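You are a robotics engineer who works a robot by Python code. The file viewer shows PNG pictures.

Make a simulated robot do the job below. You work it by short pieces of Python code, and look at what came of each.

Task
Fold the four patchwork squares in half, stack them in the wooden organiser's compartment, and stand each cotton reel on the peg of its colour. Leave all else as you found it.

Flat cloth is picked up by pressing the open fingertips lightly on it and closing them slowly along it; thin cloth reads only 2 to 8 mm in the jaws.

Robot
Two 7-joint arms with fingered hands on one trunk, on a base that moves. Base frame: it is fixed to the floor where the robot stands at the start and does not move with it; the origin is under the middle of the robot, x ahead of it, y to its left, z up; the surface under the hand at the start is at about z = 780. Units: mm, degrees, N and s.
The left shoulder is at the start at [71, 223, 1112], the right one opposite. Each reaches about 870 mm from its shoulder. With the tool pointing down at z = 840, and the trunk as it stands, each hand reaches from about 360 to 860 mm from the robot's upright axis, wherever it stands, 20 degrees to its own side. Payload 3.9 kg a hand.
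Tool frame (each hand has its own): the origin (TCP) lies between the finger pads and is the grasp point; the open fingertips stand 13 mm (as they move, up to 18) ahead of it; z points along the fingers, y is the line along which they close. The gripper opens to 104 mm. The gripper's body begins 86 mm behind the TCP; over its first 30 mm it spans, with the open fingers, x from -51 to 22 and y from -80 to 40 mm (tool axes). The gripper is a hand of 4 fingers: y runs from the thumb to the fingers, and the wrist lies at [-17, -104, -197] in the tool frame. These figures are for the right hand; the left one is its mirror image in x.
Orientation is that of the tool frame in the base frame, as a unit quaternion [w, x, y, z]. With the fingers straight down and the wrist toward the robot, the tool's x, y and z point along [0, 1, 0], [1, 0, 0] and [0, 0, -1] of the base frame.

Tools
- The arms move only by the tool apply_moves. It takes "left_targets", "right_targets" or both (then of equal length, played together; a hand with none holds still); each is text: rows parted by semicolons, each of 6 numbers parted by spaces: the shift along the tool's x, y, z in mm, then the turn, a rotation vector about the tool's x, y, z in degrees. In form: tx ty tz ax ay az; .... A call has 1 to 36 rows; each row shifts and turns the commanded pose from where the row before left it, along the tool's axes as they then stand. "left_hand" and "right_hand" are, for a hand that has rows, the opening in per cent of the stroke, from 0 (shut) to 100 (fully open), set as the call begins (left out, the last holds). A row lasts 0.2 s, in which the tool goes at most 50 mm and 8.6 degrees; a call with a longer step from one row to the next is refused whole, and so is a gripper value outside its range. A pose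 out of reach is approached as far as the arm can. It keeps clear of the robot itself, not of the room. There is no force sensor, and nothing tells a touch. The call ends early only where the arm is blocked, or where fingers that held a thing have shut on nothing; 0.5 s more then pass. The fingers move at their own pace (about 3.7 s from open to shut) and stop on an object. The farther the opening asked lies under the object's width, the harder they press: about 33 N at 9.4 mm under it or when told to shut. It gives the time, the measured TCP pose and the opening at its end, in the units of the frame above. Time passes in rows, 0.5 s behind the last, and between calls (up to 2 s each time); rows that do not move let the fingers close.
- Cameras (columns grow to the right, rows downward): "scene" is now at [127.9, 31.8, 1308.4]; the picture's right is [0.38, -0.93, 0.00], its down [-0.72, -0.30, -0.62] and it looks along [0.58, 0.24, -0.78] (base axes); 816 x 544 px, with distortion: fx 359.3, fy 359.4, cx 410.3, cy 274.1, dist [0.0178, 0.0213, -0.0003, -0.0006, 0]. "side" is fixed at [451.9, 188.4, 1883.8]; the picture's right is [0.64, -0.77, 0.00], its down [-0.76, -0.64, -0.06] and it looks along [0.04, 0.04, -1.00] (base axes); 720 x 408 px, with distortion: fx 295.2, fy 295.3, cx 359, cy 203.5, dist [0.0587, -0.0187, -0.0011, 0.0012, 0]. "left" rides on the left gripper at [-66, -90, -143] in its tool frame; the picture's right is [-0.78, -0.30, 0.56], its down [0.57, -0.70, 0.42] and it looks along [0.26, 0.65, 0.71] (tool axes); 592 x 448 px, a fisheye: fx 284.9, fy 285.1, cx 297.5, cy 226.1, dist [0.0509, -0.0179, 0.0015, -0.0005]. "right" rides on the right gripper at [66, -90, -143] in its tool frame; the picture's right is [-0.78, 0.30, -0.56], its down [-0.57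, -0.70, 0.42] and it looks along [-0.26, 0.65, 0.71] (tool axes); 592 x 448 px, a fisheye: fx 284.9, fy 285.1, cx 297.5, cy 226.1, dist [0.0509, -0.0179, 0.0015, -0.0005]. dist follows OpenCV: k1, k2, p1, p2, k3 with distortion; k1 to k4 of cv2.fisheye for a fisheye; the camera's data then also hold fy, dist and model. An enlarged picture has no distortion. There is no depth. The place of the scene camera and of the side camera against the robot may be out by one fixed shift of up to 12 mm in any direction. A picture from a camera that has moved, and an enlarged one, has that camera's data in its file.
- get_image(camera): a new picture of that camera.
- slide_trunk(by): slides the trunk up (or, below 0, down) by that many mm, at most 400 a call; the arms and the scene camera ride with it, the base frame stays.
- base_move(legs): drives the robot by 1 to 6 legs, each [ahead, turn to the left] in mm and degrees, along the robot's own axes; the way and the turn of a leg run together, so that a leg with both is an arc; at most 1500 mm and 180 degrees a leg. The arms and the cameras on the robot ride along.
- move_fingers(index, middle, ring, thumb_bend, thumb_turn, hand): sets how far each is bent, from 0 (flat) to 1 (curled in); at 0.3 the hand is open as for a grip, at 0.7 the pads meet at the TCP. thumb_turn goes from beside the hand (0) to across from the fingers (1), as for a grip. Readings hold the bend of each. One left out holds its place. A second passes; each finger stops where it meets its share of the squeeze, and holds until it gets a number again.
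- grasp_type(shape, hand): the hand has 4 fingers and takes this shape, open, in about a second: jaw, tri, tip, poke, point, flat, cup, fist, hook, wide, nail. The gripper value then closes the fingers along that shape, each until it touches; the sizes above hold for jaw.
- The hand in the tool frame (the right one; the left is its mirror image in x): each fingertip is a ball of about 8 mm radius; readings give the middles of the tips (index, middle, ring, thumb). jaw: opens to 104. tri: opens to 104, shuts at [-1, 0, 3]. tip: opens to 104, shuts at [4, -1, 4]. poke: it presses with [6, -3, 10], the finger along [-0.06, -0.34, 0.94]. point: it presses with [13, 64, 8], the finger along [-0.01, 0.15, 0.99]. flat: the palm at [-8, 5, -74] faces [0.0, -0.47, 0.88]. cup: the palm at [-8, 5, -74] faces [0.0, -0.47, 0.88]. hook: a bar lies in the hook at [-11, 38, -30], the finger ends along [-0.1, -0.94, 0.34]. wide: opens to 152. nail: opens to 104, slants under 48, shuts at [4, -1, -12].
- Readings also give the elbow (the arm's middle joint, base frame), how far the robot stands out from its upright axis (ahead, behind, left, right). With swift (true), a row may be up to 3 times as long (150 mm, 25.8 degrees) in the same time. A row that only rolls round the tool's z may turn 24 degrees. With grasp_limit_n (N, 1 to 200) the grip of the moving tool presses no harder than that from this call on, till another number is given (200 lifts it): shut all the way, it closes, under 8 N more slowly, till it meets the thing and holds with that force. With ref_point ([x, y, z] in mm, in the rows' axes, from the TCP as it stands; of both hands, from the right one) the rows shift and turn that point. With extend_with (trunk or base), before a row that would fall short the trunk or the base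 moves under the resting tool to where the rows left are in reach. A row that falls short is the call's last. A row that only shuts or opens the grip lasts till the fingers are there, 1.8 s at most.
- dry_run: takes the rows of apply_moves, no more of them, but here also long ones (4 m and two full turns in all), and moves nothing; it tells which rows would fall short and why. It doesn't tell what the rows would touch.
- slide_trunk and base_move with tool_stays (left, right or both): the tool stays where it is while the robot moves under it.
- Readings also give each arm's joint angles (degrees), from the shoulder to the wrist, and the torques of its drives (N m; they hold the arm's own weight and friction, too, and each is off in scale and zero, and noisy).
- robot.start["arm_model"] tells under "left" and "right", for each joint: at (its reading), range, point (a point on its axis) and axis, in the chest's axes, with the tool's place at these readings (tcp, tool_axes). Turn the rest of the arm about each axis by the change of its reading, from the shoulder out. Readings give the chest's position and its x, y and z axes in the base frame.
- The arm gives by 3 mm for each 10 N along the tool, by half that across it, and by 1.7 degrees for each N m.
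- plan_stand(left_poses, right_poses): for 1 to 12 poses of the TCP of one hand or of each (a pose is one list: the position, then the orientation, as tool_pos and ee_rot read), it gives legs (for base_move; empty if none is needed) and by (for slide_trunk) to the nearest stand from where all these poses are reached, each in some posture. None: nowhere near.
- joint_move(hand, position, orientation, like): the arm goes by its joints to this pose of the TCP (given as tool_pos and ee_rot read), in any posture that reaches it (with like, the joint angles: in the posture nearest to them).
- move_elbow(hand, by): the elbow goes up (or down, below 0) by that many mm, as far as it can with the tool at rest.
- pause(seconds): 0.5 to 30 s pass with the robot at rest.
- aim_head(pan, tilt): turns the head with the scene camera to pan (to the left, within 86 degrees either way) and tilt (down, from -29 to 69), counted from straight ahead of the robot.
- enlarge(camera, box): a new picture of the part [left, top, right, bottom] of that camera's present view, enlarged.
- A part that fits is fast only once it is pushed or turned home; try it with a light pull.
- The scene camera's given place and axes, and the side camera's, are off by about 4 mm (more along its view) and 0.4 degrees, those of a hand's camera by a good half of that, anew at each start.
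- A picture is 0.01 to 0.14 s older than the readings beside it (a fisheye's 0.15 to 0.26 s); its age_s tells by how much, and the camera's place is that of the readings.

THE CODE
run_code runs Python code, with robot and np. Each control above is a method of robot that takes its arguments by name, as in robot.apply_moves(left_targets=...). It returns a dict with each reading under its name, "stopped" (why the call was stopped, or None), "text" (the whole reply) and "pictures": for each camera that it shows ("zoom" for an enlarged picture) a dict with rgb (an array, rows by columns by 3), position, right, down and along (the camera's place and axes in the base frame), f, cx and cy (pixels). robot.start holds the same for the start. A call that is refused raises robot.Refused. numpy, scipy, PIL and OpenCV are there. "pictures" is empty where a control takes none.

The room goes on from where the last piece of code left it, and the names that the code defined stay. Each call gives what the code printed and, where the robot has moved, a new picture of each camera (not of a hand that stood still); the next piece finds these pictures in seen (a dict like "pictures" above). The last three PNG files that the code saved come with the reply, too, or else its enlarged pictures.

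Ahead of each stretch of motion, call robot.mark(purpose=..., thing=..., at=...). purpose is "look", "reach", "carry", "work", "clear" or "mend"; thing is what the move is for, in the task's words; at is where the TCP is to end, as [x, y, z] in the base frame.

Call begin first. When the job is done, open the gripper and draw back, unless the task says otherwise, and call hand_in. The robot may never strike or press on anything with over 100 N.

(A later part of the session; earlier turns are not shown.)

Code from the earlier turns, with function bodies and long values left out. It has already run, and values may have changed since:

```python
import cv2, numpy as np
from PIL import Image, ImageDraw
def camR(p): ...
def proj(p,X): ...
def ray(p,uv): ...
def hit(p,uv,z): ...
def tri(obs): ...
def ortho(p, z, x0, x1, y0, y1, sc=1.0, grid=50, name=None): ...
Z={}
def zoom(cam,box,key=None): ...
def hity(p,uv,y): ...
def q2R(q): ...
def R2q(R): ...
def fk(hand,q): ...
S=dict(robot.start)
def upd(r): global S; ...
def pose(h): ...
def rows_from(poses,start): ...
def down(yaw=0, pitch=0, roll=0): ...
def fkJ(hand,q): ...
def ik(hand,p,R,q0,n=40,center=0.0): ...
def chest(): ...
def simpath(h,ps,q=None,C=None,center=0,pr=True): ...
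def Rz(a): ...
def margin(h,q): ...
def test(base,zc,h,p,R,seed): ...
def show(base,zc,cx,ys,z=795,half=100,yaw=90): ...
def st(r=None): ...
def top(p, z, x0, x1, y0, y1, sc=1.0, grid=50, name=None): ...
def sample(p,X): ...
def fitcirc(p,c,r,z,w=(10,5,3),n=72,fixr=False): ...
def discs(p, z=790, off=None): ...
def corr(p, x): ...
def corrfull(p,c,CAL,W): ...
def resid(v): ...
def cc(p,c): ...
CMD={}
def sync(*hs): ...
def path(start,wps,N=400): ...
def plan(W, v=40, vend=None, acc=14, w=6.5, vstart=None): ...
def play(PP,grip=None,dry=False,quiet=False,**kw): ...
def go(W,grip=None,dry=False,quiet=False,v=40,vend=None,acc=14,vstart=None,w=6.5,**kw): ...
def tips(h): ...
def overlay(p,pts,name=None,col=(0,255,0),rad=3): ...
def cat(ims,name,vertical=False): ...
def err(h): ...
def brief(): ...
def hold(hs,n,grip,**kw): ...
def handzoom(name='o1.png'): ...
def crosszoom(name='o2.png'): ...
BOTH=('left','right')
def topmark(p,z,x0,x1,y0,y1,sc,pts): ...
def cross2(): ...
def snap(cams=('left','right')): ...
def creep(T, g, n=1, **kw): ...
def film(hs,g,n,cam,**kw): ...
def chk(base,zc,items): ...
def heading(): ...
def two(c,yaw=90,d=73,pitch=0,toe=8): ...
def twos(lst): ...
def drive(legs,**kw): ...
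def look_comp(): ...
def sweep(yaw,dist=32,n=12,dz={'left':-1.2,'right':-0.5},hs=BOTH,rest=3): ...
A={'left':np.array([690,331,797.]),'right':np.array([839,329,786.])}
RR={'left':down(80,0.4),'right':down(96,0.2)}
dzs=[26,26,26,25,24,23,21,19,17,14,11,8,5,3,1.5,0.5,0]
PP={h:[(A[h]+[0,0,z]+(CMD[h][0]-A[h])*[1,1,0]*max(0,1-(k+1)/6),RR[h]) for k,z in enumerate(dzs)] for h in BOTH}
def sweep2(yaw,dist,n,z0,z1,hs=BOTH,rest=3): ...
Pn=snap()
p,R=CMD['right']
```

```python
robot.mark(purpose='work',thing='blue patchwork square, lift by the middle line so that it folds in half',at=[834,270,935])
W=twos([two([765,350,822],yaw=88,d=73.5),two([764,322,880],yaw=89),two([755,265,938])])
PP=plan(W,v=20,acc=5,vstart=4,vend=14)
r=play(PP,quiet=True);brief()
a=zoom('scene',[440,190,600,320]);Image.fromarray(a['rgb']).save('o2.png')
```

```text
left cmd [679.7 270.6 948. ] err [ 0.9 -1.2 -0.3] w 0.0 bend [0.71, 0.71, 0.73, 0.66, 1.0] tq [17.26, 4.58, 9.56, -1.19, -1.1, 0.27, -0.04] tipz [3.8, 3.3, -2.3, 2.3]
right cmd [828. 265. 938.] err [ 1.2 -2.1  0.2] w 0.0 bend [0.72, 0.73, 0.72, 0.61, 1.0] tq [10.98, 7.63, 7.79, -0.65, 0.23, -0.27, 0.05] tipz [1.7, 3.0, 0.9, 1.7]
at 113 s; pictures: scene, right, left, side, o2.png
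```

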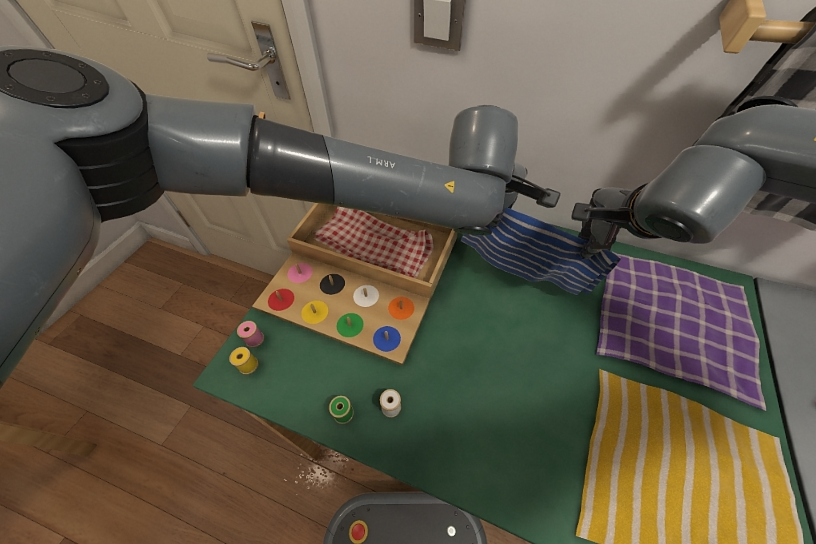

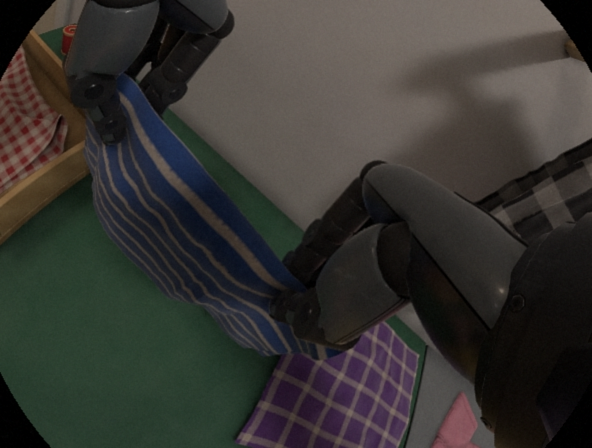

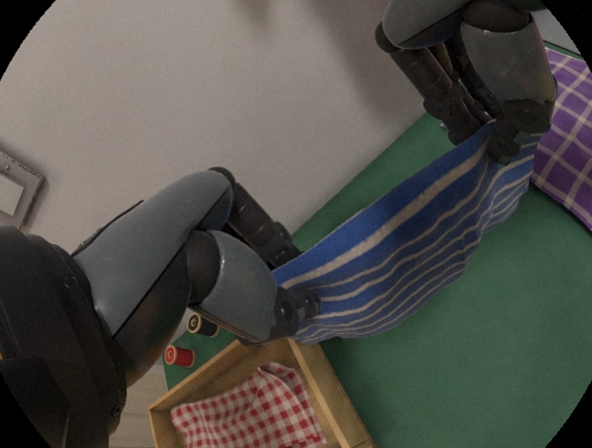

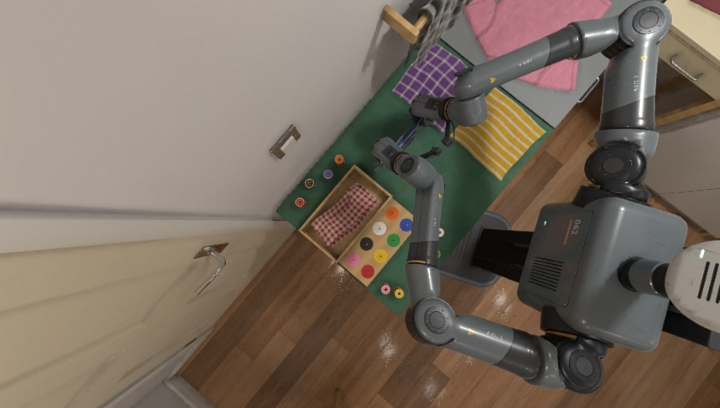

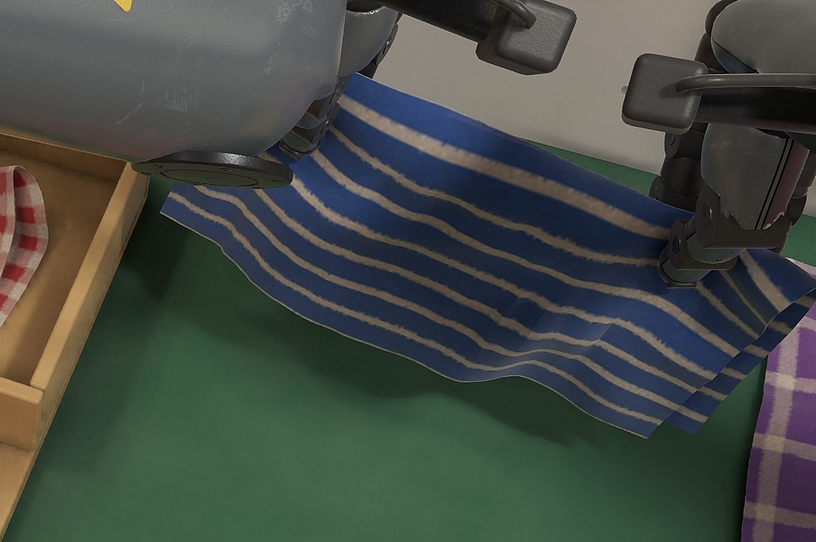

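```python
def skew(w,dl):
    w=dict(w);w['left']=(w['left'][0]+np.array(dl,float),w['left'][1]);return w
robot.mark(purpose='carry',thing='folded blue square, onto the stack in the compartment',at=[523,284,816])
W=twos([skew(two([650,185,950]),[0,0,-10]),skew(two([500,128,945]),[0,0,-14]),skew(two([451,158,925]),[0,0,-15]),skew(two([450,205,892]),[0,-5,-13]),skew(two([450,243,858]),[0,-10,-9])])
PP=plan(W,v=30,acc=5,w=4);play(PP,dry=True)
for h in BOTH: simpath(h,PP[h][::5]+PP[h][-1:])
```

```text
rows 20 every row is in reach
left fingertips at the last pose, as now bent (base frame): [[383.0, 239.0, 854.0], [365.0, 241.0, 855.0], [346.0, 237.0, 861.0], [374.0, 227.0, 856.0]]
right fingertips at the last pose, as now bent (base frame): [[518.0, 237.0, 856.0], [535.0, 241.0, 855.0], [552.0, 245.0, 857.0], [525.0, 225.0, 856.0]]
[672.4 263.5 948.4] q [ 90.4  26.9 -93.6  94.3  53.8 -52.3  73.5] e 0.0 elb [ 383.4  -62.  1228.7] wr [ 641.2  162.4 1145. ]
[582.6 194.9 950. ] q [ 87.   48.5 -95.6 115.7  47.3 -51.   75.1] e 0.0 elb [ 296.  -127.7 1242.9] wr [ 551.4   93.7 1146.6]
[452.  136.8 944. ] q [ 83.2  73.3 -99.6 126.7  46.5 -40.   63.9] e 0.0 elb [ 234.6 -237.2 1260.7] wr [ 420.8   35.7 1140.6]
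[374.8 199.5 893.9] q [  81.6   65.5 -103.4  105.2   56.4  -27.8   50.1] e 0.0 elb [ 245.2 -203.9 1241.8] wr [ 343.6   98.3 1090.5]
[374.7 238.6 859. ] q [  79.7   55.8 -104.1   92.7   59.5  -24.5   47.4] e 0.0 elb [ 265.5 -165.4 1217.6] wr [ 343.5  137.4 1055.6]
[820.7 257.9 939.4] q [  48.5   93.6  -56.6  118.9 -122.2   57.6 -114. ] e 0.0 elb [1144.5   14.1 1244.3] wr [ 851.9  156.8 1135.9]
[730.9 189.3 949.9] q [  54.4   78.3  -55.9  127.  -129.8   77.7 -100.5] e 0.0 elb [1099.5   62.7 1205.9] wr [ 762.1   88.2 1146.4]
[600.3 131.3 946.8] q [  63.4   47.9  -61.1  118.  -138.3   96.7  -90.8] e 0.0 elb [ 964.2  117.7 1151.3] wr [ 631.5   30.1 1143.2]
[523.  198.2 897.2] q [  65.4   34.   -64.4   92.3 -143.7   86.3  -97.7] e 0.0 elb [ 896.3  115.7 1129.6] wr [ 554.2   97.1 1093.7]
[523. 243. 858.] q [  63.6   32.2  -65.4   82.  -145.4   77.7 -101.9] e 0.0 elb [ 891.6  111.3 1117.4] wr [ 554.2  141.9 1054.5]
at 113 s; pictures: scene, side
```

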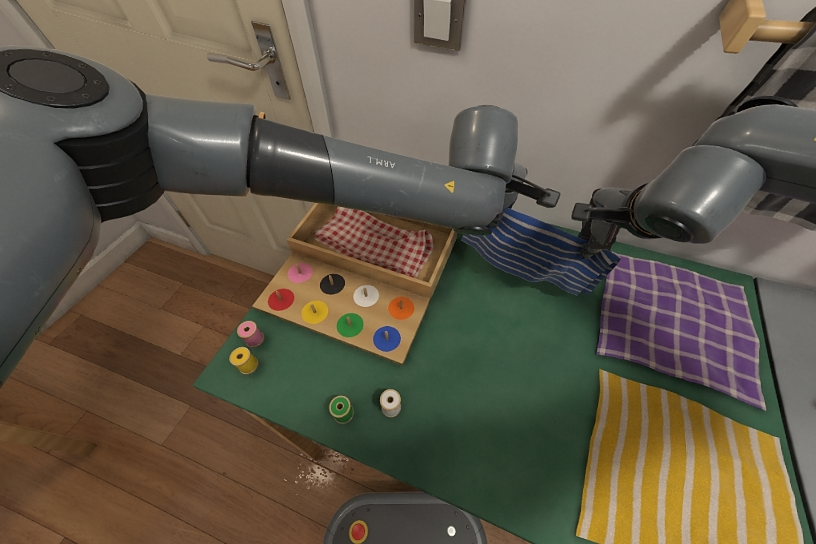

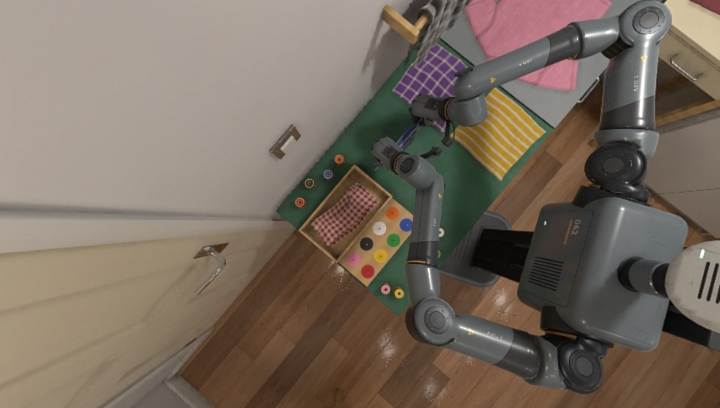

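```python
r=play(PP,quiet=True);brief();st()
a=look_comp()
```

```text
left cmd [374.7 238.6 859. ] err [ 0.2 -0.5 -1. ] w 0.0 bend [0.71, 0.71, 0.73, 0.66, 1.0] tq [16.92, 5.7, 9.22, -0.73, -0.87, 0.5, 0.04] tipz [3.8, 3.3, -2.3, 2.3]
right cmd [523. 243. 858.] err [ 1.  -1.7 -0.1] w 0.0 bend [0.72, 0.73, 0.72, 0.61, 1.0] tq [17.89, 4.16, 8.02, 2.57, -0.07, -0.11, 0.1] tipz [2.1, 3.0, 0.9, 1.7]
t 117.7 stopped None base [746.0, -325.3, 112.2] chest [744.2, -325.8, 1203.1]
  left [374.9, 238.1, 858.0] z [-0.0, -0.0, -1.0] yaw 82.2 w 0.0 elb [264.9, -165.0, 1216.9] q [79.7, 55.7, -104.2, 92.8, 58.8, -24.8, 48.2]
  right [524.0, 241.3, 857.9] z [-0.0, 0.0, -1.0] yaw 98.1 w 0.0 elb [893.1, 112.9, 1121.1] q [64.3, 32.9, -66.6, 82.8, -144.7, 77.3, -100.9]
at 118 s; pictures: scene, right, left, side, o1.png
```

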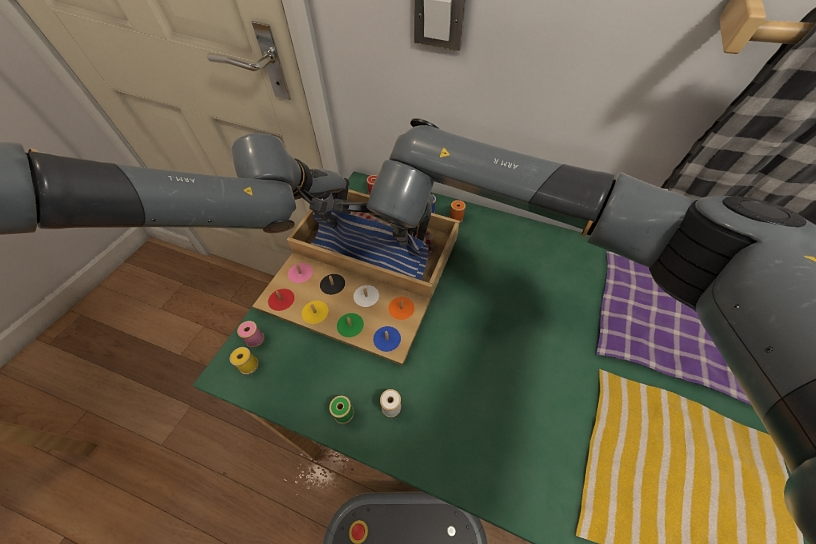

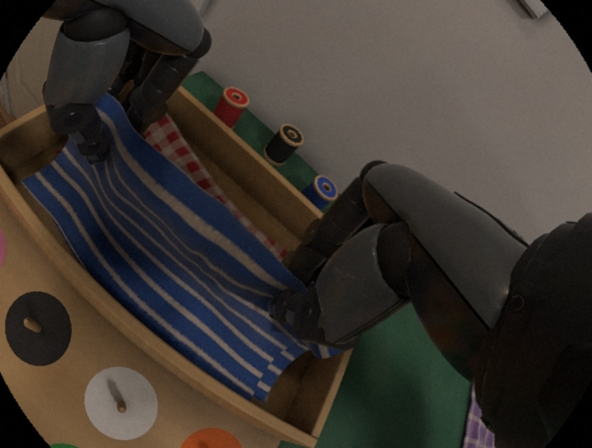

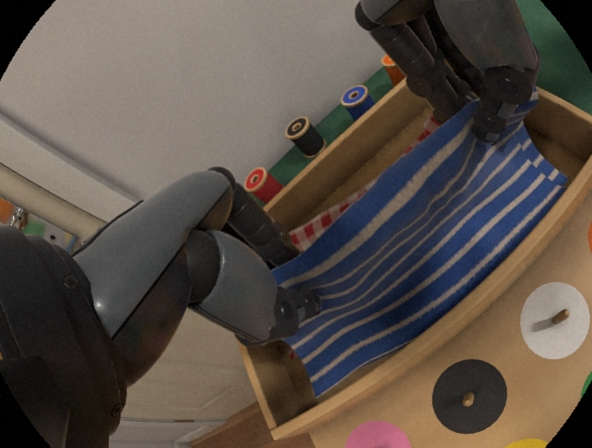

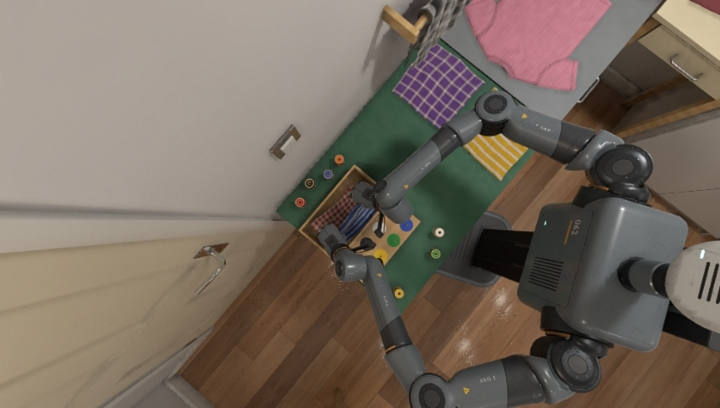

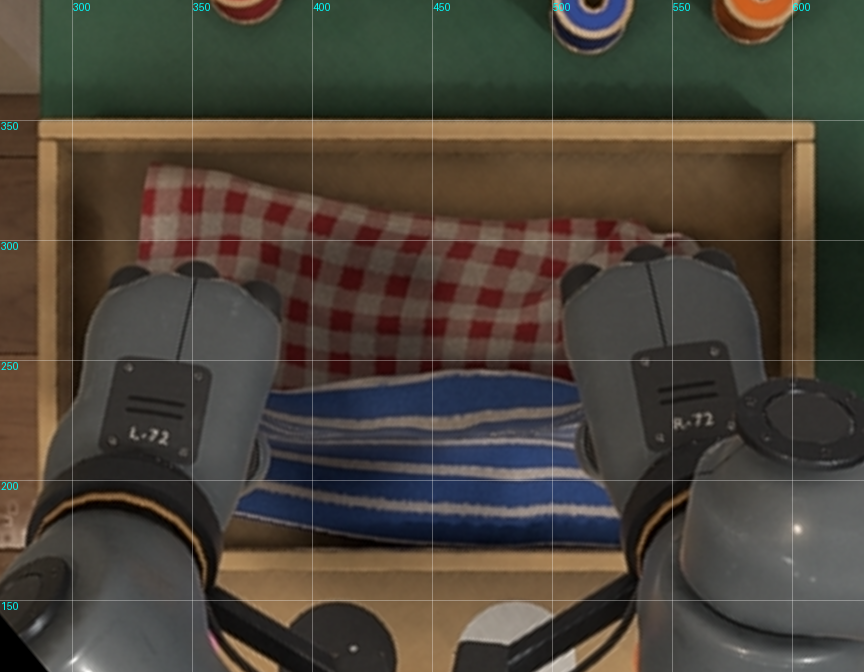

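```python
r=go(twos([skew(two([451,272,830]),[0,-13,-4]),skew(two([451,291,813]),[0,-16,0])]),v=12,acc=5,quiet=True);brief()
robot.mark(purpose='clear',thing='folded blue square',at=[548,286,905])
r=go(twos([skew(two([451,284,815]),[0,-9,0])]),grip=18,v=1.6,quiet=True);brief()
handzoom('o2.png')
r=go(twos([skew(two([451,284,830]),[0,-7,0]),two([452,287,858]),two([480,286,905])]),v=14,acc=5,vstart=5,quiet=True);brief()
b=zoom('scene',[280,170,470,310]);Image.fromarray(b['rgb']).save('o1.png')
Pn=snap();cat([top(cc(Pn[c],c),798,280,620,150,360,1.8) for c in BOTH],'o3.png')
```

```text
left cmd [375.7 280.6 823. ] err [ 0.7 -1.2 -0.5] w 0.0 bend [0.71, 0.71, 0.73, 0.66, 1.0] tq [18.52, 5.44, 8.33, -2.13, -0.82, 0.46, 0.04] tipz [3.8, 3.3, -2.3, 2.3]
right cmd [524. 291. 813.] err [ 0.7 -1.9 -0.2] w 0.0 bend [0.72, 0.73, 0.72, 0.61, 1.0] tq [19.18, 3.45, 7.64, 1.93, -0.06, -0.33, 0.1] tipz [2.1, 3.0, 0.9, 1.7]
left cmd [375.7 280.6 825. ] err [ 0.5 -0.7 -0.4] w 21.4 bend [0.63, 0.63, 0.63, 0.62, 1.0] tq [19.17, 5.98, 7.95, -1.35, -0.67, 0.49, -0.05] tipz [4.3, 3.4, 0.3, 3.2]
right cmd [524. 284. 815.] err [ 0.3 -1.4 -0.2] w 19.8 bend [0.63, 0.63, 0.63, 0.63, 1.0] tq [18.51, 3.32, 7.86, 2.26, -0.02, -0.07, 0.05] tipz [3.5, 3.4, 0.4, 3.9]
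left cmd [404.7 291.6 915. ] err [ 0.6 -1.  -0.6] w 21.4 bend [0.63, 0.63, 0.63, 0.62, 1.0] tq [18.81, 5.15, 8.81, -2.22, -0.96, 0.63, 0.0] tipz [4.3, 2.5, 0.3, 3.2]
right cmd [553. 286. 905.] err [ 1.1 -1.8  0.3] w 19.5 bend [0.63, 0.63, 0.63, 0.63, 1.0] tq [18.08, 5.37, 8.58, 1.97, 0.01, -0.25, 0.08] tipz [3.5, 3.4, 0.4, 3.9]
at 123 s; pictures: scene, right, left, side, o2.png, o1.png, o3.png
```

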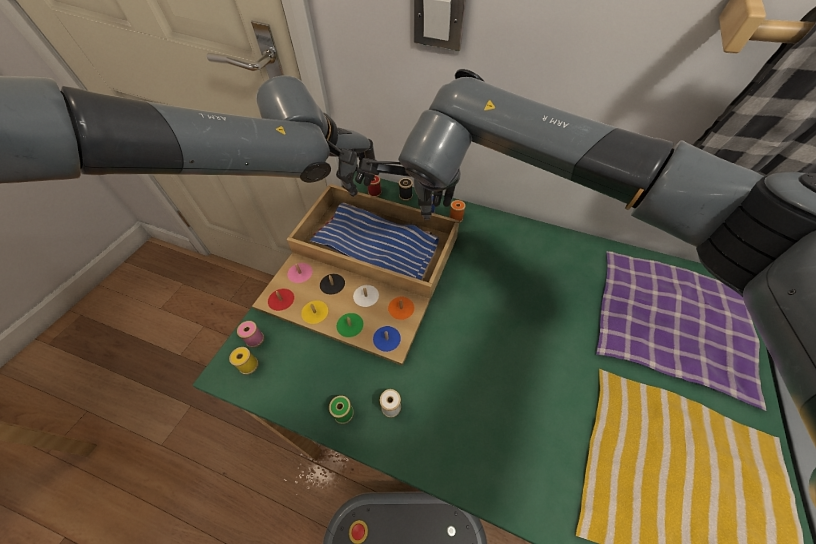

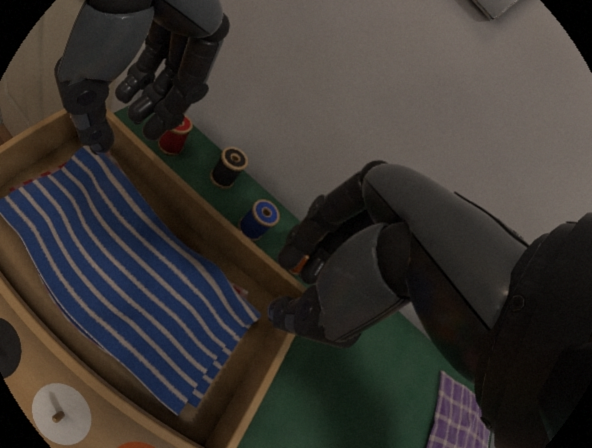

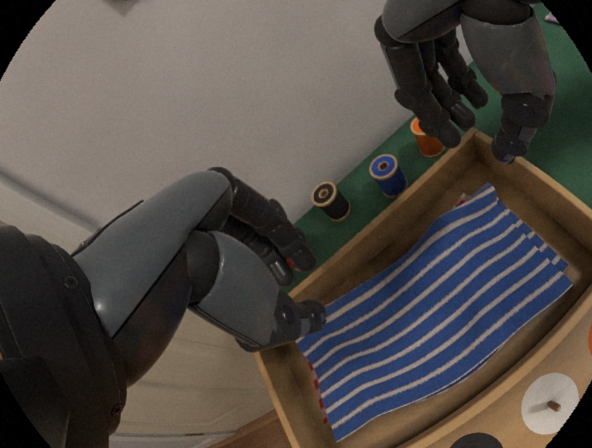

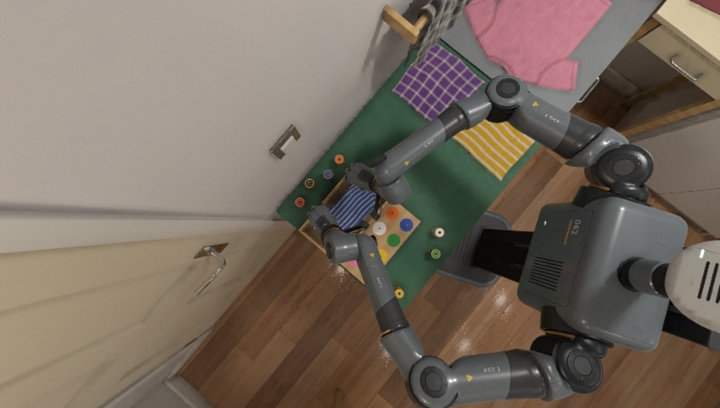

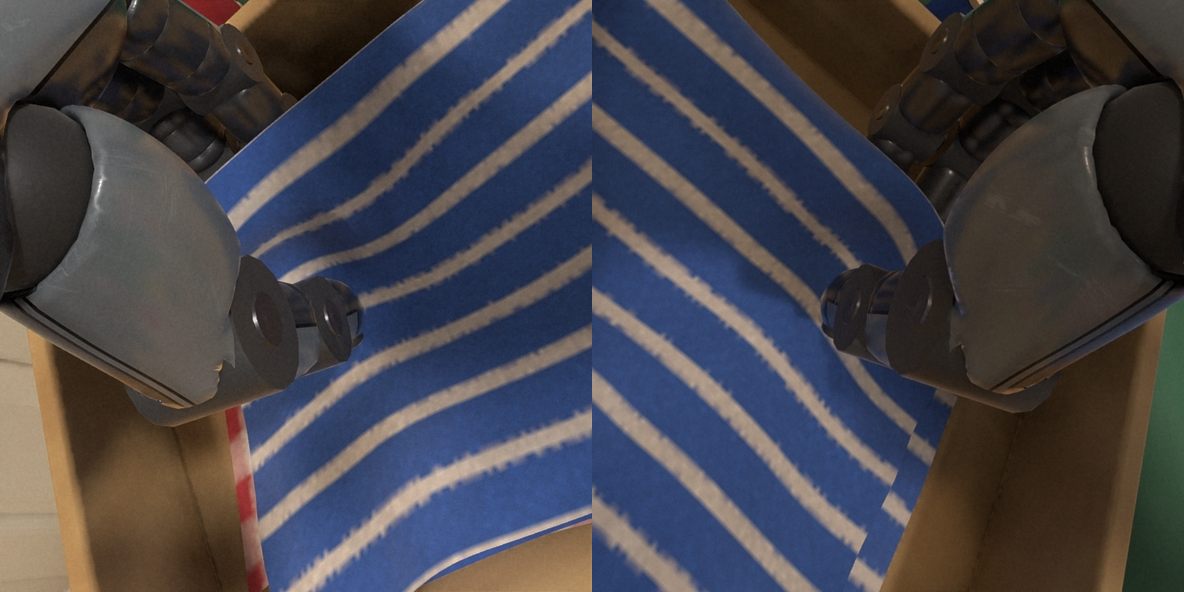

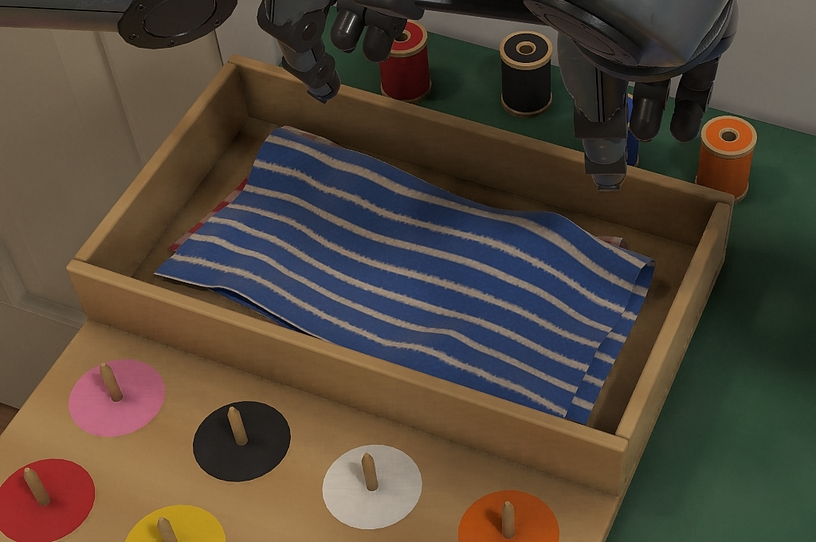

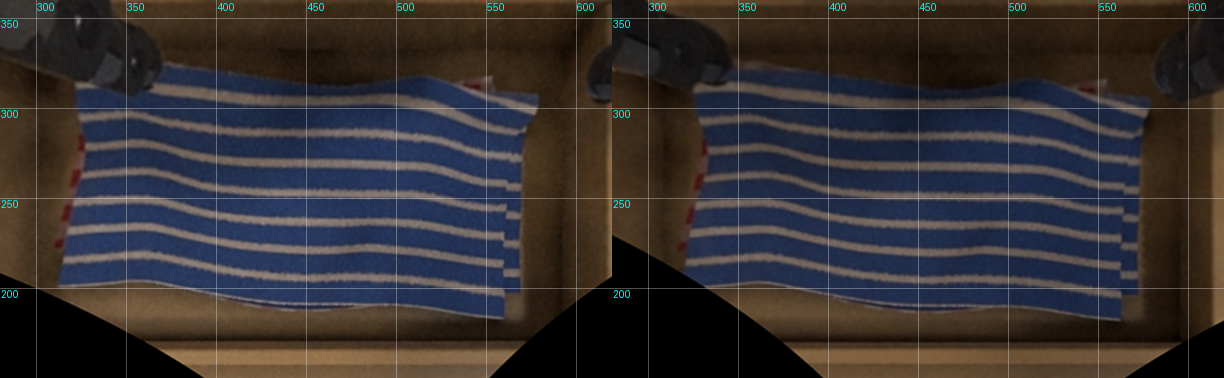

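```python
qL=np.array(S['left_joint angles']);qRr=np.array(S['right_joint angles'])
for base in[(744,-326,80),(744,-326,72),(744,-326,65),(742,-286,75),(742,-286,68)]:
    for zc in(1202,1130):
        print(base,zc)
        chk(base,zc,[('left',[972,342,798],down(82)),('right',[1120,335,788],down(98)),('left',[965,18,798],down(82)),('right',[1115,10,788],down(98))])
```

```text
(744, -326, 80) 1202
   l [972, 342, 798] e 0.0 m 22 [  76.9   -1.4 -102.    38.5   55.3  -47.5   82.8] elb [ 682.4   36.6 1118.8]
   r [1120, 335, 788] e 51.2 m 0 [  65.1   53.7  -89.5   53.5  -92.    23.1 -172. ] elb [1185.1  -83.4 1157.1]
   l [965, 18, 798] e 0.0 m 24 [  67.8    8.8 -102.2  103.4   27.1  -90.9  123.3] elb [ 622.6   48.3 1086.2]
   r [1115, 10, 788] e 0.0 m 22 [  35.    99.3  -74.9  120.9 -141.7   17.7 -127.9] elb [1265.5 -288.9 1239.9]
(744, -326, 80) 1130
   l [972, 342, 798] e 0.0 m 32 [ 85.3   8.6 -99.8  55.3  57.9 -54.2  85.7] elb [ 653.8   66.1 1099.9]
   r [1120, 335, 788] e 54.8 m 0 [  66.8   61.2  -81.8   61.5  -93.6   31.7 -172. ] elb [1206.4 -102.5 1113. ]
   l [965, 18, 798] e 0.0 m 20 [ 78.   12.1 -97.3 112.6  37.3 -94.8 125. ] elb [ 626.6   68.8 1069.4]
   r [1115, 10, 788] e 0.0 m 17 [  37.2  110.8  -71.7  126.7 -117.    16.4 -147.6] elb [1253.  -318.6 1217.8]
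(744, -326, 72) 1202
   l [972, 342, 798] e 0.0 m 40 [  75.7   17.  -101.1   58.7   47.9  -52.    93.8] elb [ 655.7   90.1 1134.6]
   r [1120, 335, 788] e 61.4 m 0 [  71.9   40.5  -96.7   44.9  -88.1   21.7 -172. ] elb [1165.5  -93.1 1155.8]
   l [965, 18, 798] e 0.0 m 21 [  66.2   16.9 -101.9  109.2   26.8  -93.8  127.8] elb [ 637.2   77.4 1088.2]
   r [1115, 10, 788] e 0.0 m 28 [  42.4   89.1  -77.4  115.3 -129.6   20.9 -144.3] elb [1271.2 -321.  1207.1]
(744, -326, 72) 1130
   l [972, 342, 798] e 0.0 m 47 [  83.5   24.1 -100.1   70.1   53.3  -57.    93.4] elb [ 638.1  106.3 1113.2]
   r [1120, 335, 788] e 67.9 m 0 [  76.5   48.2  -93.6   52.8  -87.2   28.7 -172. ] elb [1188.6 -107.5 1121.3]
   l [965, 18, 798] e 0.0 m 17 [ 76.2  20.4 -97.6 118.5  37.3 -97.6 129.6] elb [ 642.6   96.9 1071.4]
   r [1115, 10, 788] e 0.0 m 16 [  43.7   98.6  -71.7  122.2 -113.1   23.8 -155.8] elb [1266.4 -348.7 1176. ]
(744, -326, 65) 1202
   l [972, 342, 798] e 0.0 m 46 [  73.8   30.  -100.7   70.4   44.1  -54.5   99.8] elb [ 646.3  122.4 1145. ]
   r [1120, 335, 788] e 92.4 m 0 [  71.3   30.4  -87.9   36.7  -98.2   24.8 -172. ] elb [1152.5 -116.3 1139.1]
   l [965, 18, 798] e 0.0 m 19 [  64.6   24.1 -101.8  114.2   26.5  -96.   131.9] elb [ 652.3  101.1 1090.9]
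   r [1115, 10, 788] e 0.0 m 18 [  47.4   79.7  -78.6  110.3 -123.2   24.  -153.9] elb [1269.8 -343.6 1181.4]
(744, -326, 65) 1130
   l [972, 342, 798] e 0.0 m 47 [  81.6   36.5 -100.3   80.3   50.2  -58.9   98.4] elb [ 631.3  133.7 1122.7]
   r [1120, 335, 788] e 95.9 m 0 [  76.1   37.6  -86.5   44.6  -95.1   31.8 -172. ] elb [1176.4 -126.7 1103.8]
   l [965, 18, 798] e 0.0 m 15 [ 74.5  27.8 -97.9 123.6  37.2 -99.7 133.7] elb [ 658.6  119.5 1073.9]
   r [1115, 10, 788] e 0.0 m 11 [  48.3   87.7  -71.5  117.6 -111.6   29.4 -160.9] elb [1269.8 -368.8 1142.8]
(742, -286, 75) 1202
   l [972, 342, 798] e 0.0 m 38 [  75.8   15.2 -100.5   64.9   44.1  -56.3   97.9] elb [ 640.7  121.8 1133.2]
   r [1120, 335, 788] e 41.8 m 0 [  62.3   52.3  -82.3   58.7  -98.7   26.2 -172. ] elb [1199.4  -83.  1145.4]
   l [965, 18, 798] e 0.0 m 18 [  65.1    9.9 -102.9  108.3   26.2  -97.5  129. ] elb [ 643.5   95.1 1074.7]
   r [1115, 10, 788] e 0.0 m 21 [  35.7   98.6  -75.9  123.5 -142.5   17.7 -130.7] elb [1265.2 -292.2 1237.5]
(742, -286, 75) 1130
   l [972, 342, 798] e 0.0 m 45 [ 83.9  21.7 -99.1  75.5  50.3 -61.   97.4] elb [ 625.8  137.2 1111.7]
   r [1120, 335, 788] e 42.6 m 0 [  77.7   59.3  -99.6   66.4  -83.8   25.4 -172. ] elb [1209.5  -82.2 1144.2]
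   l [965, 18, 798] e 0.0 m 13 [  75.5   12.7  -97.6  117.6   37.1 -101.6  131.4] elb [ 652.3  116.5 1057.5]
   r [1115, 10, 788] e 0.0 m 15 [  38.   110.4  -72.6  129.4 -117.5   16.3 -150.5] elb [1250.5 -321.7 1215.9]
(742, -286, 68) 1202
   l [972, 342, 798] e 0.0 m 47 [  74.1   27.2 -100.3   75.4   41.2  -58.8  103.3] elb [ 634.5  153.2 1142.1]
   r [1120, 335, 788] e 53.9 m 0 [  77.8   40.1 -109.1   51.5  -79.6   17.6 -172. ] elb [1174.3  -73.6 1178. ]
   l [965, 18, 798] e 0.0 m 15 [  63.7   16.5 -102.6  112.9   26.2  -99.9  133.1] elb [ 659.8  118.7 1075.9]
   r [1115, 10, 788] e 0.0 m 26 [  42.5   89.8  -78.6  118.4 -131.3   20.2 -145.3] elb [1268.  -320.5 1209.6]
(742, -286, 68) 1130
   l [972, 342, 798] e 0.0 m 47 [ 82.1  33.3 -99.5  85.   47.9 -63.  102.1] elb [ 621.4  164.7 1120.3]
   r [1120, 335, 788] e 67.7 m 0 [  71.4   49.1  -82.2   58.9  -97.    33.5 -172. ] elb [1206.7 -109.2 1105.2]
   l [965, 18, 798] e 0.0 m 11 [  73.9   19.4  -97.7  122.4   37.4 -104.   135.6] elb [ 670.   139.1 1058.4]
   r [1115, 10, 788] e 0.0 m 14 [  43.9   99.7  -72.9  125.4 -113.5   22.7 -157.9] elb [1260.3 -348.7 1179.7]
at 123 s; pictures: none, as the robot has not moved
```

```python
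top(cc(Z['s3_yel'],'scene'),780,890,1210,-150,170,2.6,grid=20,name='o1.png')
def about_base(w,ang):
    c,_=chest();c=c*[1,1,0];R=Rz(ang)
    return {h:(R@(w[h][0]-c)+c,R@w[h][1]) for h in w}
tgt={'left':(np.array([970,22,885.]),down(81,0.3)),'right':(np.array([1119,10,875.]),down(97,0.3))}
pre=about_base(tgt,36.5);print(pre)
W=twos([two([620,240,905],yaw=105),pre]);PP=plan(W,v=40,acc=10);play(PP,dry=True)
for h in BOTH: simpath(h,PP[h][::4]+PP[h][-1:])
```

```text
{'left': (array([718.7,  88. , 885. ]), array([[-0.9, -0.5, -0. ],
       [-0.5,  0.9,  0. ],
       [ 0. ,  0. , -1. ]])), 'right': (array([845.6, 167. , 875. ]), array([[-0.7, -0.7, -0. ],
       [-0.7,  0.7,  0. ],
       [ 0. ,  0. , -1. ]]))}
rows 13 every row is in reach
left fingertips at the last pose, as now bent (base frame): [[718.0, 107.0, 880.0], [702.0, 97.0, 881.0], [684.0, 88.0, 884.0], [728.0, 71.0, 881.0]]
right fingertips at the last pose, as now bent (base frame): [[829.0, 172.0, 871.0], [843.0, 185.0, 871.0], [857.0, 199.0, 874.0], [859.0, 152.0, 871.0]]
[416.1 287.6 915. ] q [  87.9   48.5 -103.2   87.9   70.2  -30.3   45.4] e 0.0 elb [ 295.3 -128.1 1243.3] wr [ 386.9  185.9 1111.6]
[530.3 236.3 915. ] q [  86.7   45.2 -100.5  105.    45.5  -50.2   84. ] e 0.0 elb [ 305.3 -116.9 1233.6] wr [ 522.8  130.7 1111.6]
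[653.3 150.9 902.6] q [ 85.3  30.5 -98.5 115.7  40.3 -78.2 113.2] e 0.0 elb [ 360.2  -74.7 1205.4] wr [ 672.1   46.1 1098.9]
[718.7  88.  885. ] q [ 83.1  17.3 -98.4 116.8  41.8 -93.5 129.1] e 0.0 elb [ 416.2  -52.4 1174.3] wr [ 752.5  -13.5 1081. ]
[718.7  88.  885. ] q [ 83.1  17.3 -98.4 116.8  41.8 -93.5 129.1] e 0.0 elb [ 416.2  -52.4 1174.3] wr [ 752.5  -13.5 1081. ]
[563.9 285.2 905. ] q [  65.8   41.9  -63.1   85.1 -138.2   75.6 -108.8] e 0.0 elb [ 932.   120.7 1147.2] wr [ 597.   184.7 1101.5]
[674.  263.7 905. ] q [  56.6   66.1  -61.4  105.4 -130.6   62.8 -119.8] e 0.0 elb [1053.4   90.3 1172. ] wr [ 727.3  172.2 1101.5]
[785.9 212.9 892.5] q [  45.2   92.6  -62.4  120.  -119.6   38.7 -137.5] e 0.0 elb [1146.2   13.4 1232.5] wr [ 860.2  136.7 1088.7]
[845.6 167.  875. ] q [  38.1  106.5  -67.4  125.3 -111.    20.8 -154.2] e 0.0 elb [1168.9  -34.7 1275.5] wr [ 930.4  102.  1070.9]
[845.6 167.  875. ] q [  38.1  106.5  -67.4  125.3 -111.    20.8 -154.2] e 0.0 elb [1168.9  -34.7 1275.5] wr [ 930.4  102.  1070.9]
at 123 s; pictures: scene, side, o1.png
```

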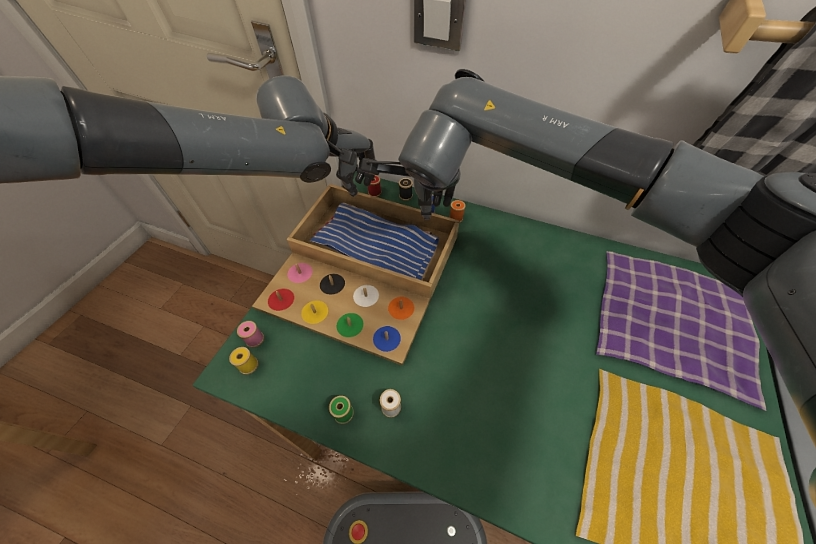

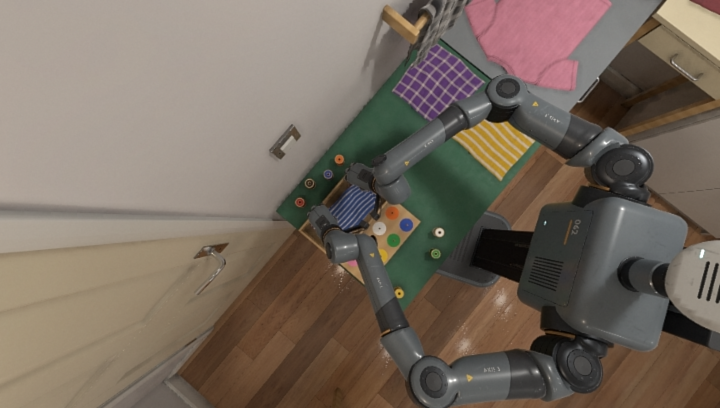

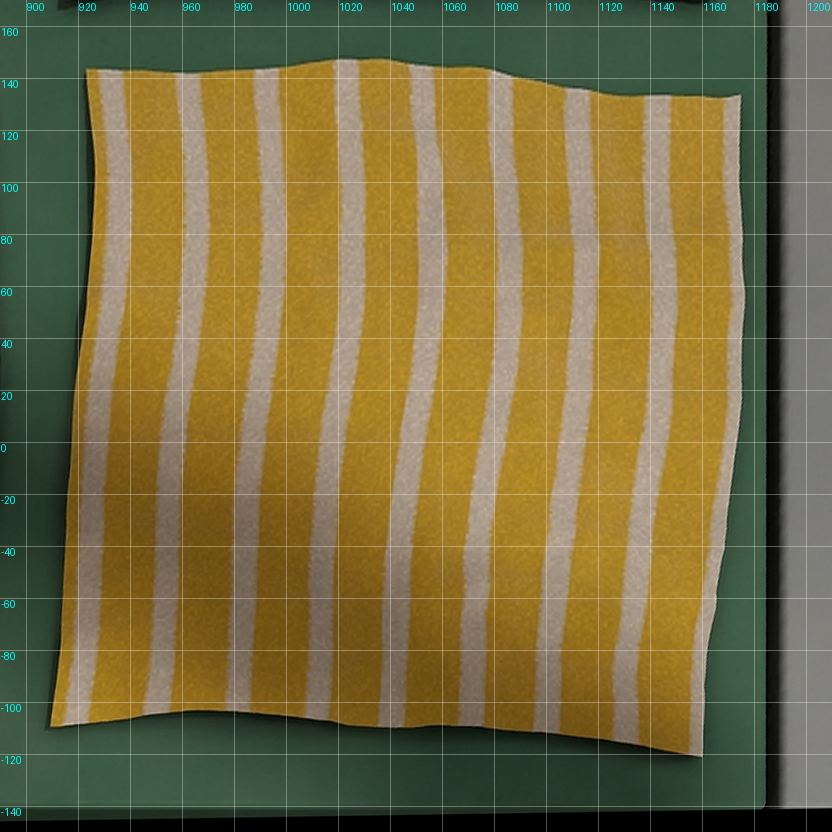

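```python
robot.mark(purpose='reach',thing='yellow patchwork square, middle line',at=[1117,6,788])
r=play(PP,grip=90,quiet=True)
if not r['stopped']: r=drive([[0,-36.5]])
brief()
Pn=snap();cat([top(cc(Pn[c],c),781,890,1200,-140,170,1.9) for c in BOTH],'o1.png')
```

```text
t 128.6 stopped None base [743.3, -322.6, 75.2] chest [745.0, -326.3, 1202.4]
  left [971.3, 20.2, 883.5] z [0.0, 0.01, -1.0] yaw 81.1 w 91.8 elb [646.9, 89.0, 1178.0] q [84.0, 17.0, -99.1, 116.9, 42.3, -93.2, 130.2]
  right [1120.2, 7.3, 874.9] z [-0.01, 0.01, -1.0] yaw 96.8 w 92.5 elb [1258.0, -347.0, 1277.0] q [38.6, 107.0, -68.3, 125.5, -110.9, 20.1, -154.3]
left cmd [971.8  21.8 884.6] err [-0.5 -1.6 -1.1] w 91.8 bend [0.34, 0.34, 0.34, 0.35, 0.98] tq [12.37, 2.69, 8.39, 1.57, -1.39, -0.38, -0.01] tipz [4.4, 3.4, 0.7, 1.5]
right cmd [1120.2    8.9  875.3] err [-0.  -1.6 -0.4] w 92.5 bend [0.34, 0.34, 0.34, 0.35, 0.98] tq [7.79, 8.7, 6.55, -0.11, 0.57, -0.69, 0.01] tipz [4.5, 4.3, -0.1, 2.9]
at 129 s; pictures: scene, right, left, side, o1.png
```

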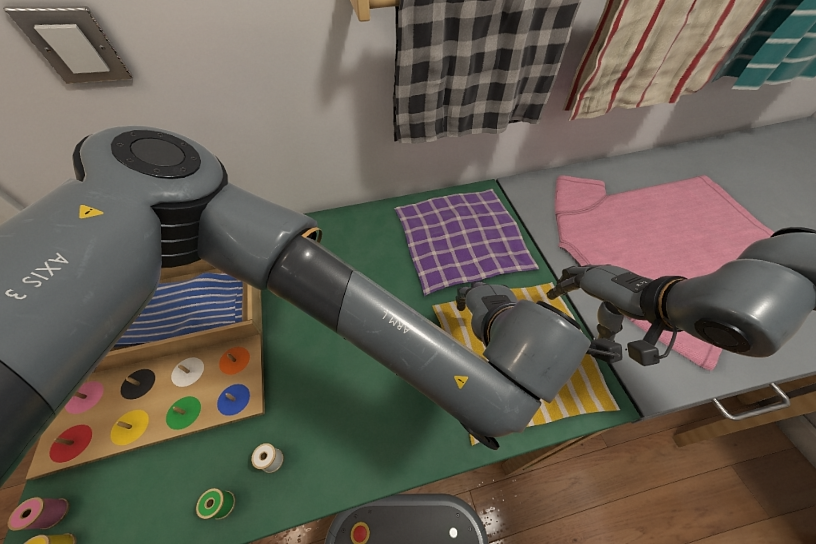

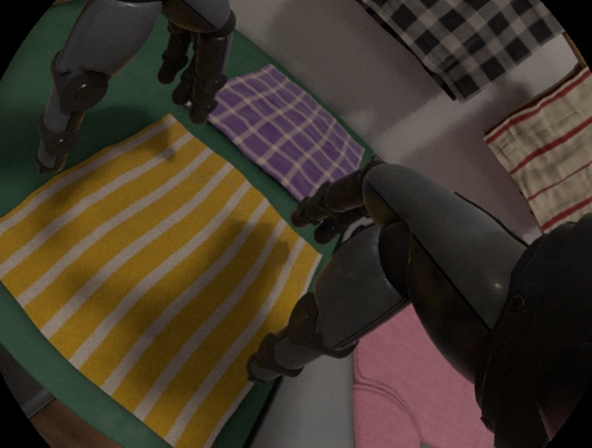

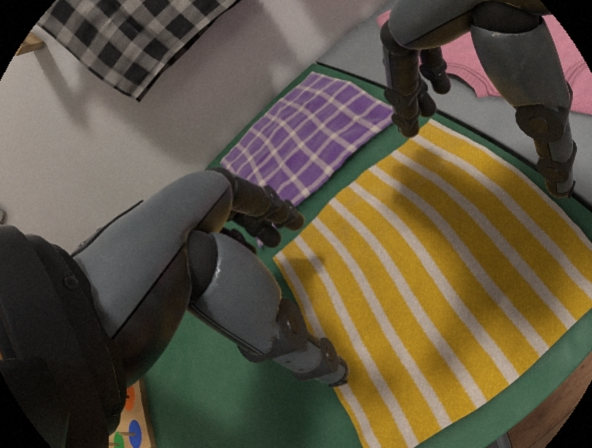

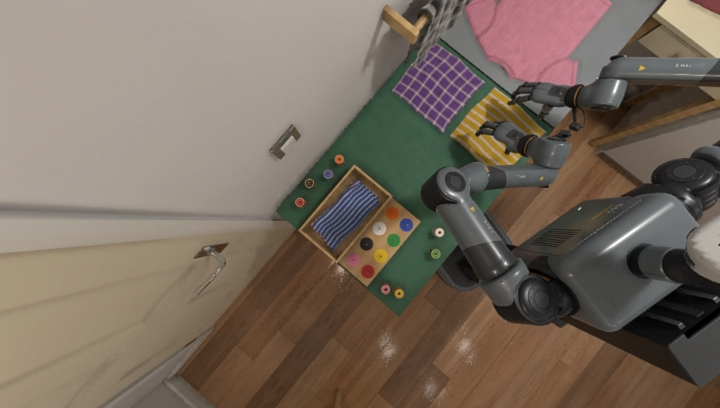

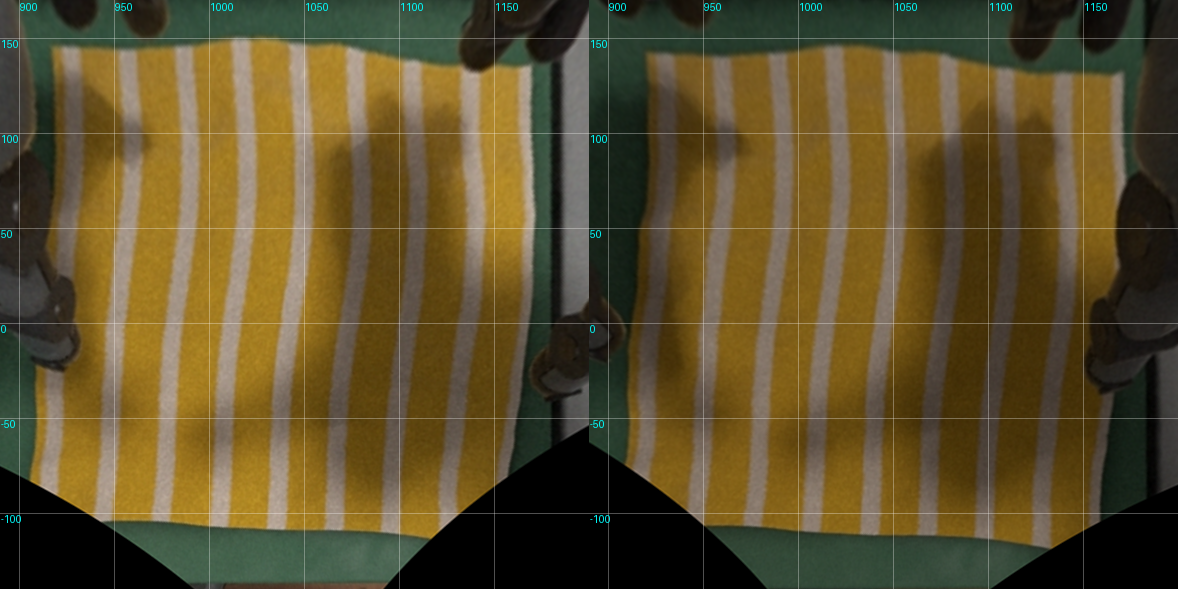

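```python
W={'left':[([965,19,825],down(80,0.8)),([965,19,798],down(80,0.8))],'right':[([1118,4.5,815],down(95,0.4)),([1118,4.5,788],down(95,0.4))]}
r=go(W,v=24,vend=2,acc=4,quiet=True);brief()
```

```text
left cmd [965.  19. 798.] err [-0.3 -1.3 -1.2] w 91.8 bend [0.34, 0.34, 0.34, 0.35, 0.98] tq [12.74, 2.3, 7.8, 2.11, -1.21, -0.37, -0.05] tipz [4.4, 3.4, 0.7, 1.5]
right cmd [1118.     4.5  788. ] err [ 0.1 -1.7  1.5] w 91.8 bend [0.34, 0.34, 0.34, 0.35, 0.98] tq [6.35, 8.86, 5.07, 0.9, 0.3, -0.35, 0.05] tipz [4.5, 4.3, -0.1, 2.2]
at 131 s; pictures: scene, right, left, side
```

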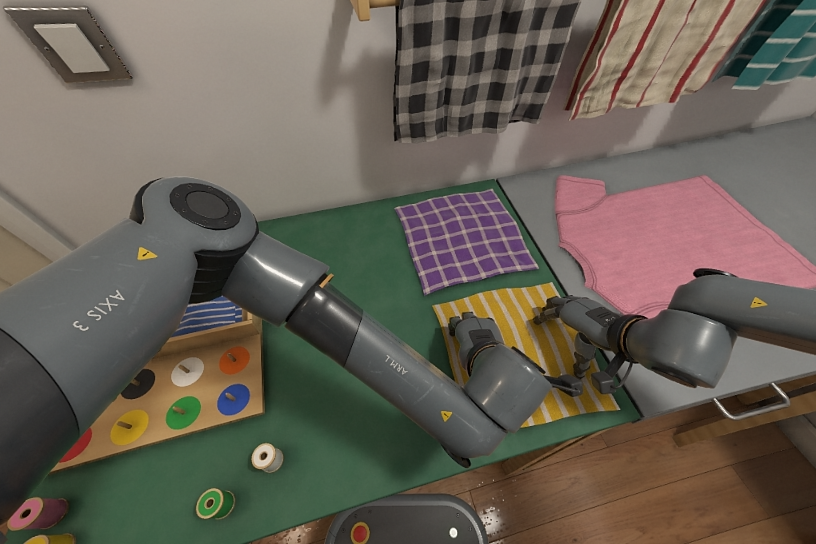

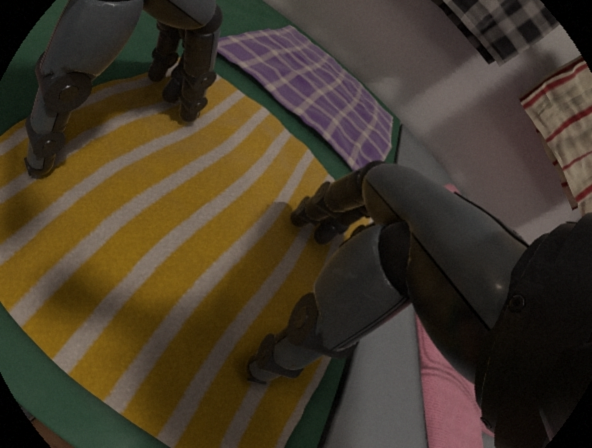

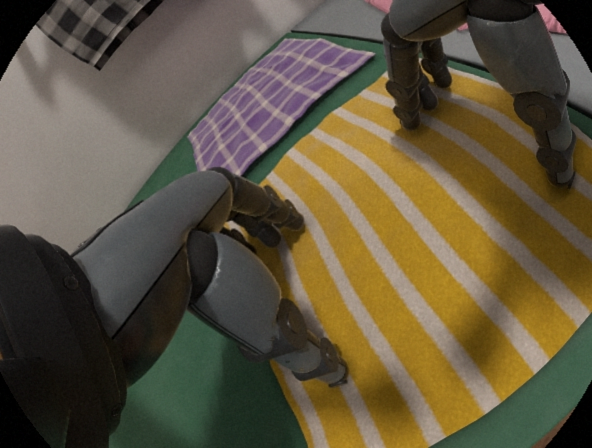

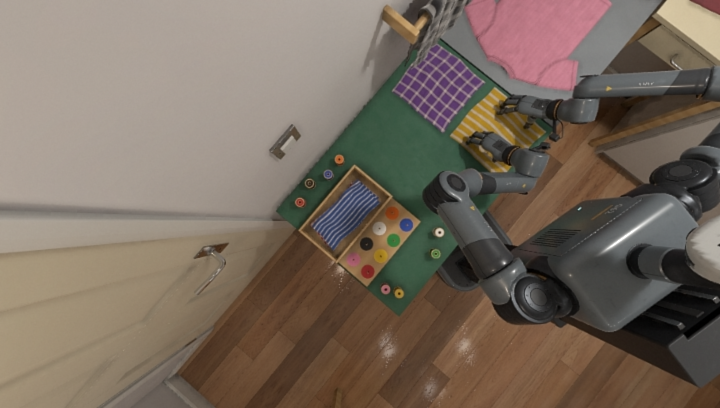

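```python
def dz(d,v=3):
    return go({h:[(CMD[h][0]+[0,0,d[h]],CMD[h][1])] for h in d},v=v,vend=2,quiet=True)
r=dz({'left':-5,'right':-1.3});brief()
```

```text
left cmd [965.  19. 793.] err [-0.5 -1.6  2.5] w 91.5 bend [0.34, 0.34, 0.34, 0.35, 0.98] tq [10.8, 1.2, 6.57, 2.3, -0.49, 0.16, -0.04] tipz [4.4, 2.9, 0.7, 1.5]
right cmd [1118.     4.5  786.7] err [ 0.  -1.5  2.5] w 91.2 bend [0.34, 0.35, 0.34, 0.36, 0.98] tq [6.2, 8.15, 4.28, 1.45, 0.31, -0.28, 0.16] tipz [4.5, 4.3, -0.1, 2.2]
at 132 s; pictures: scene, side
```

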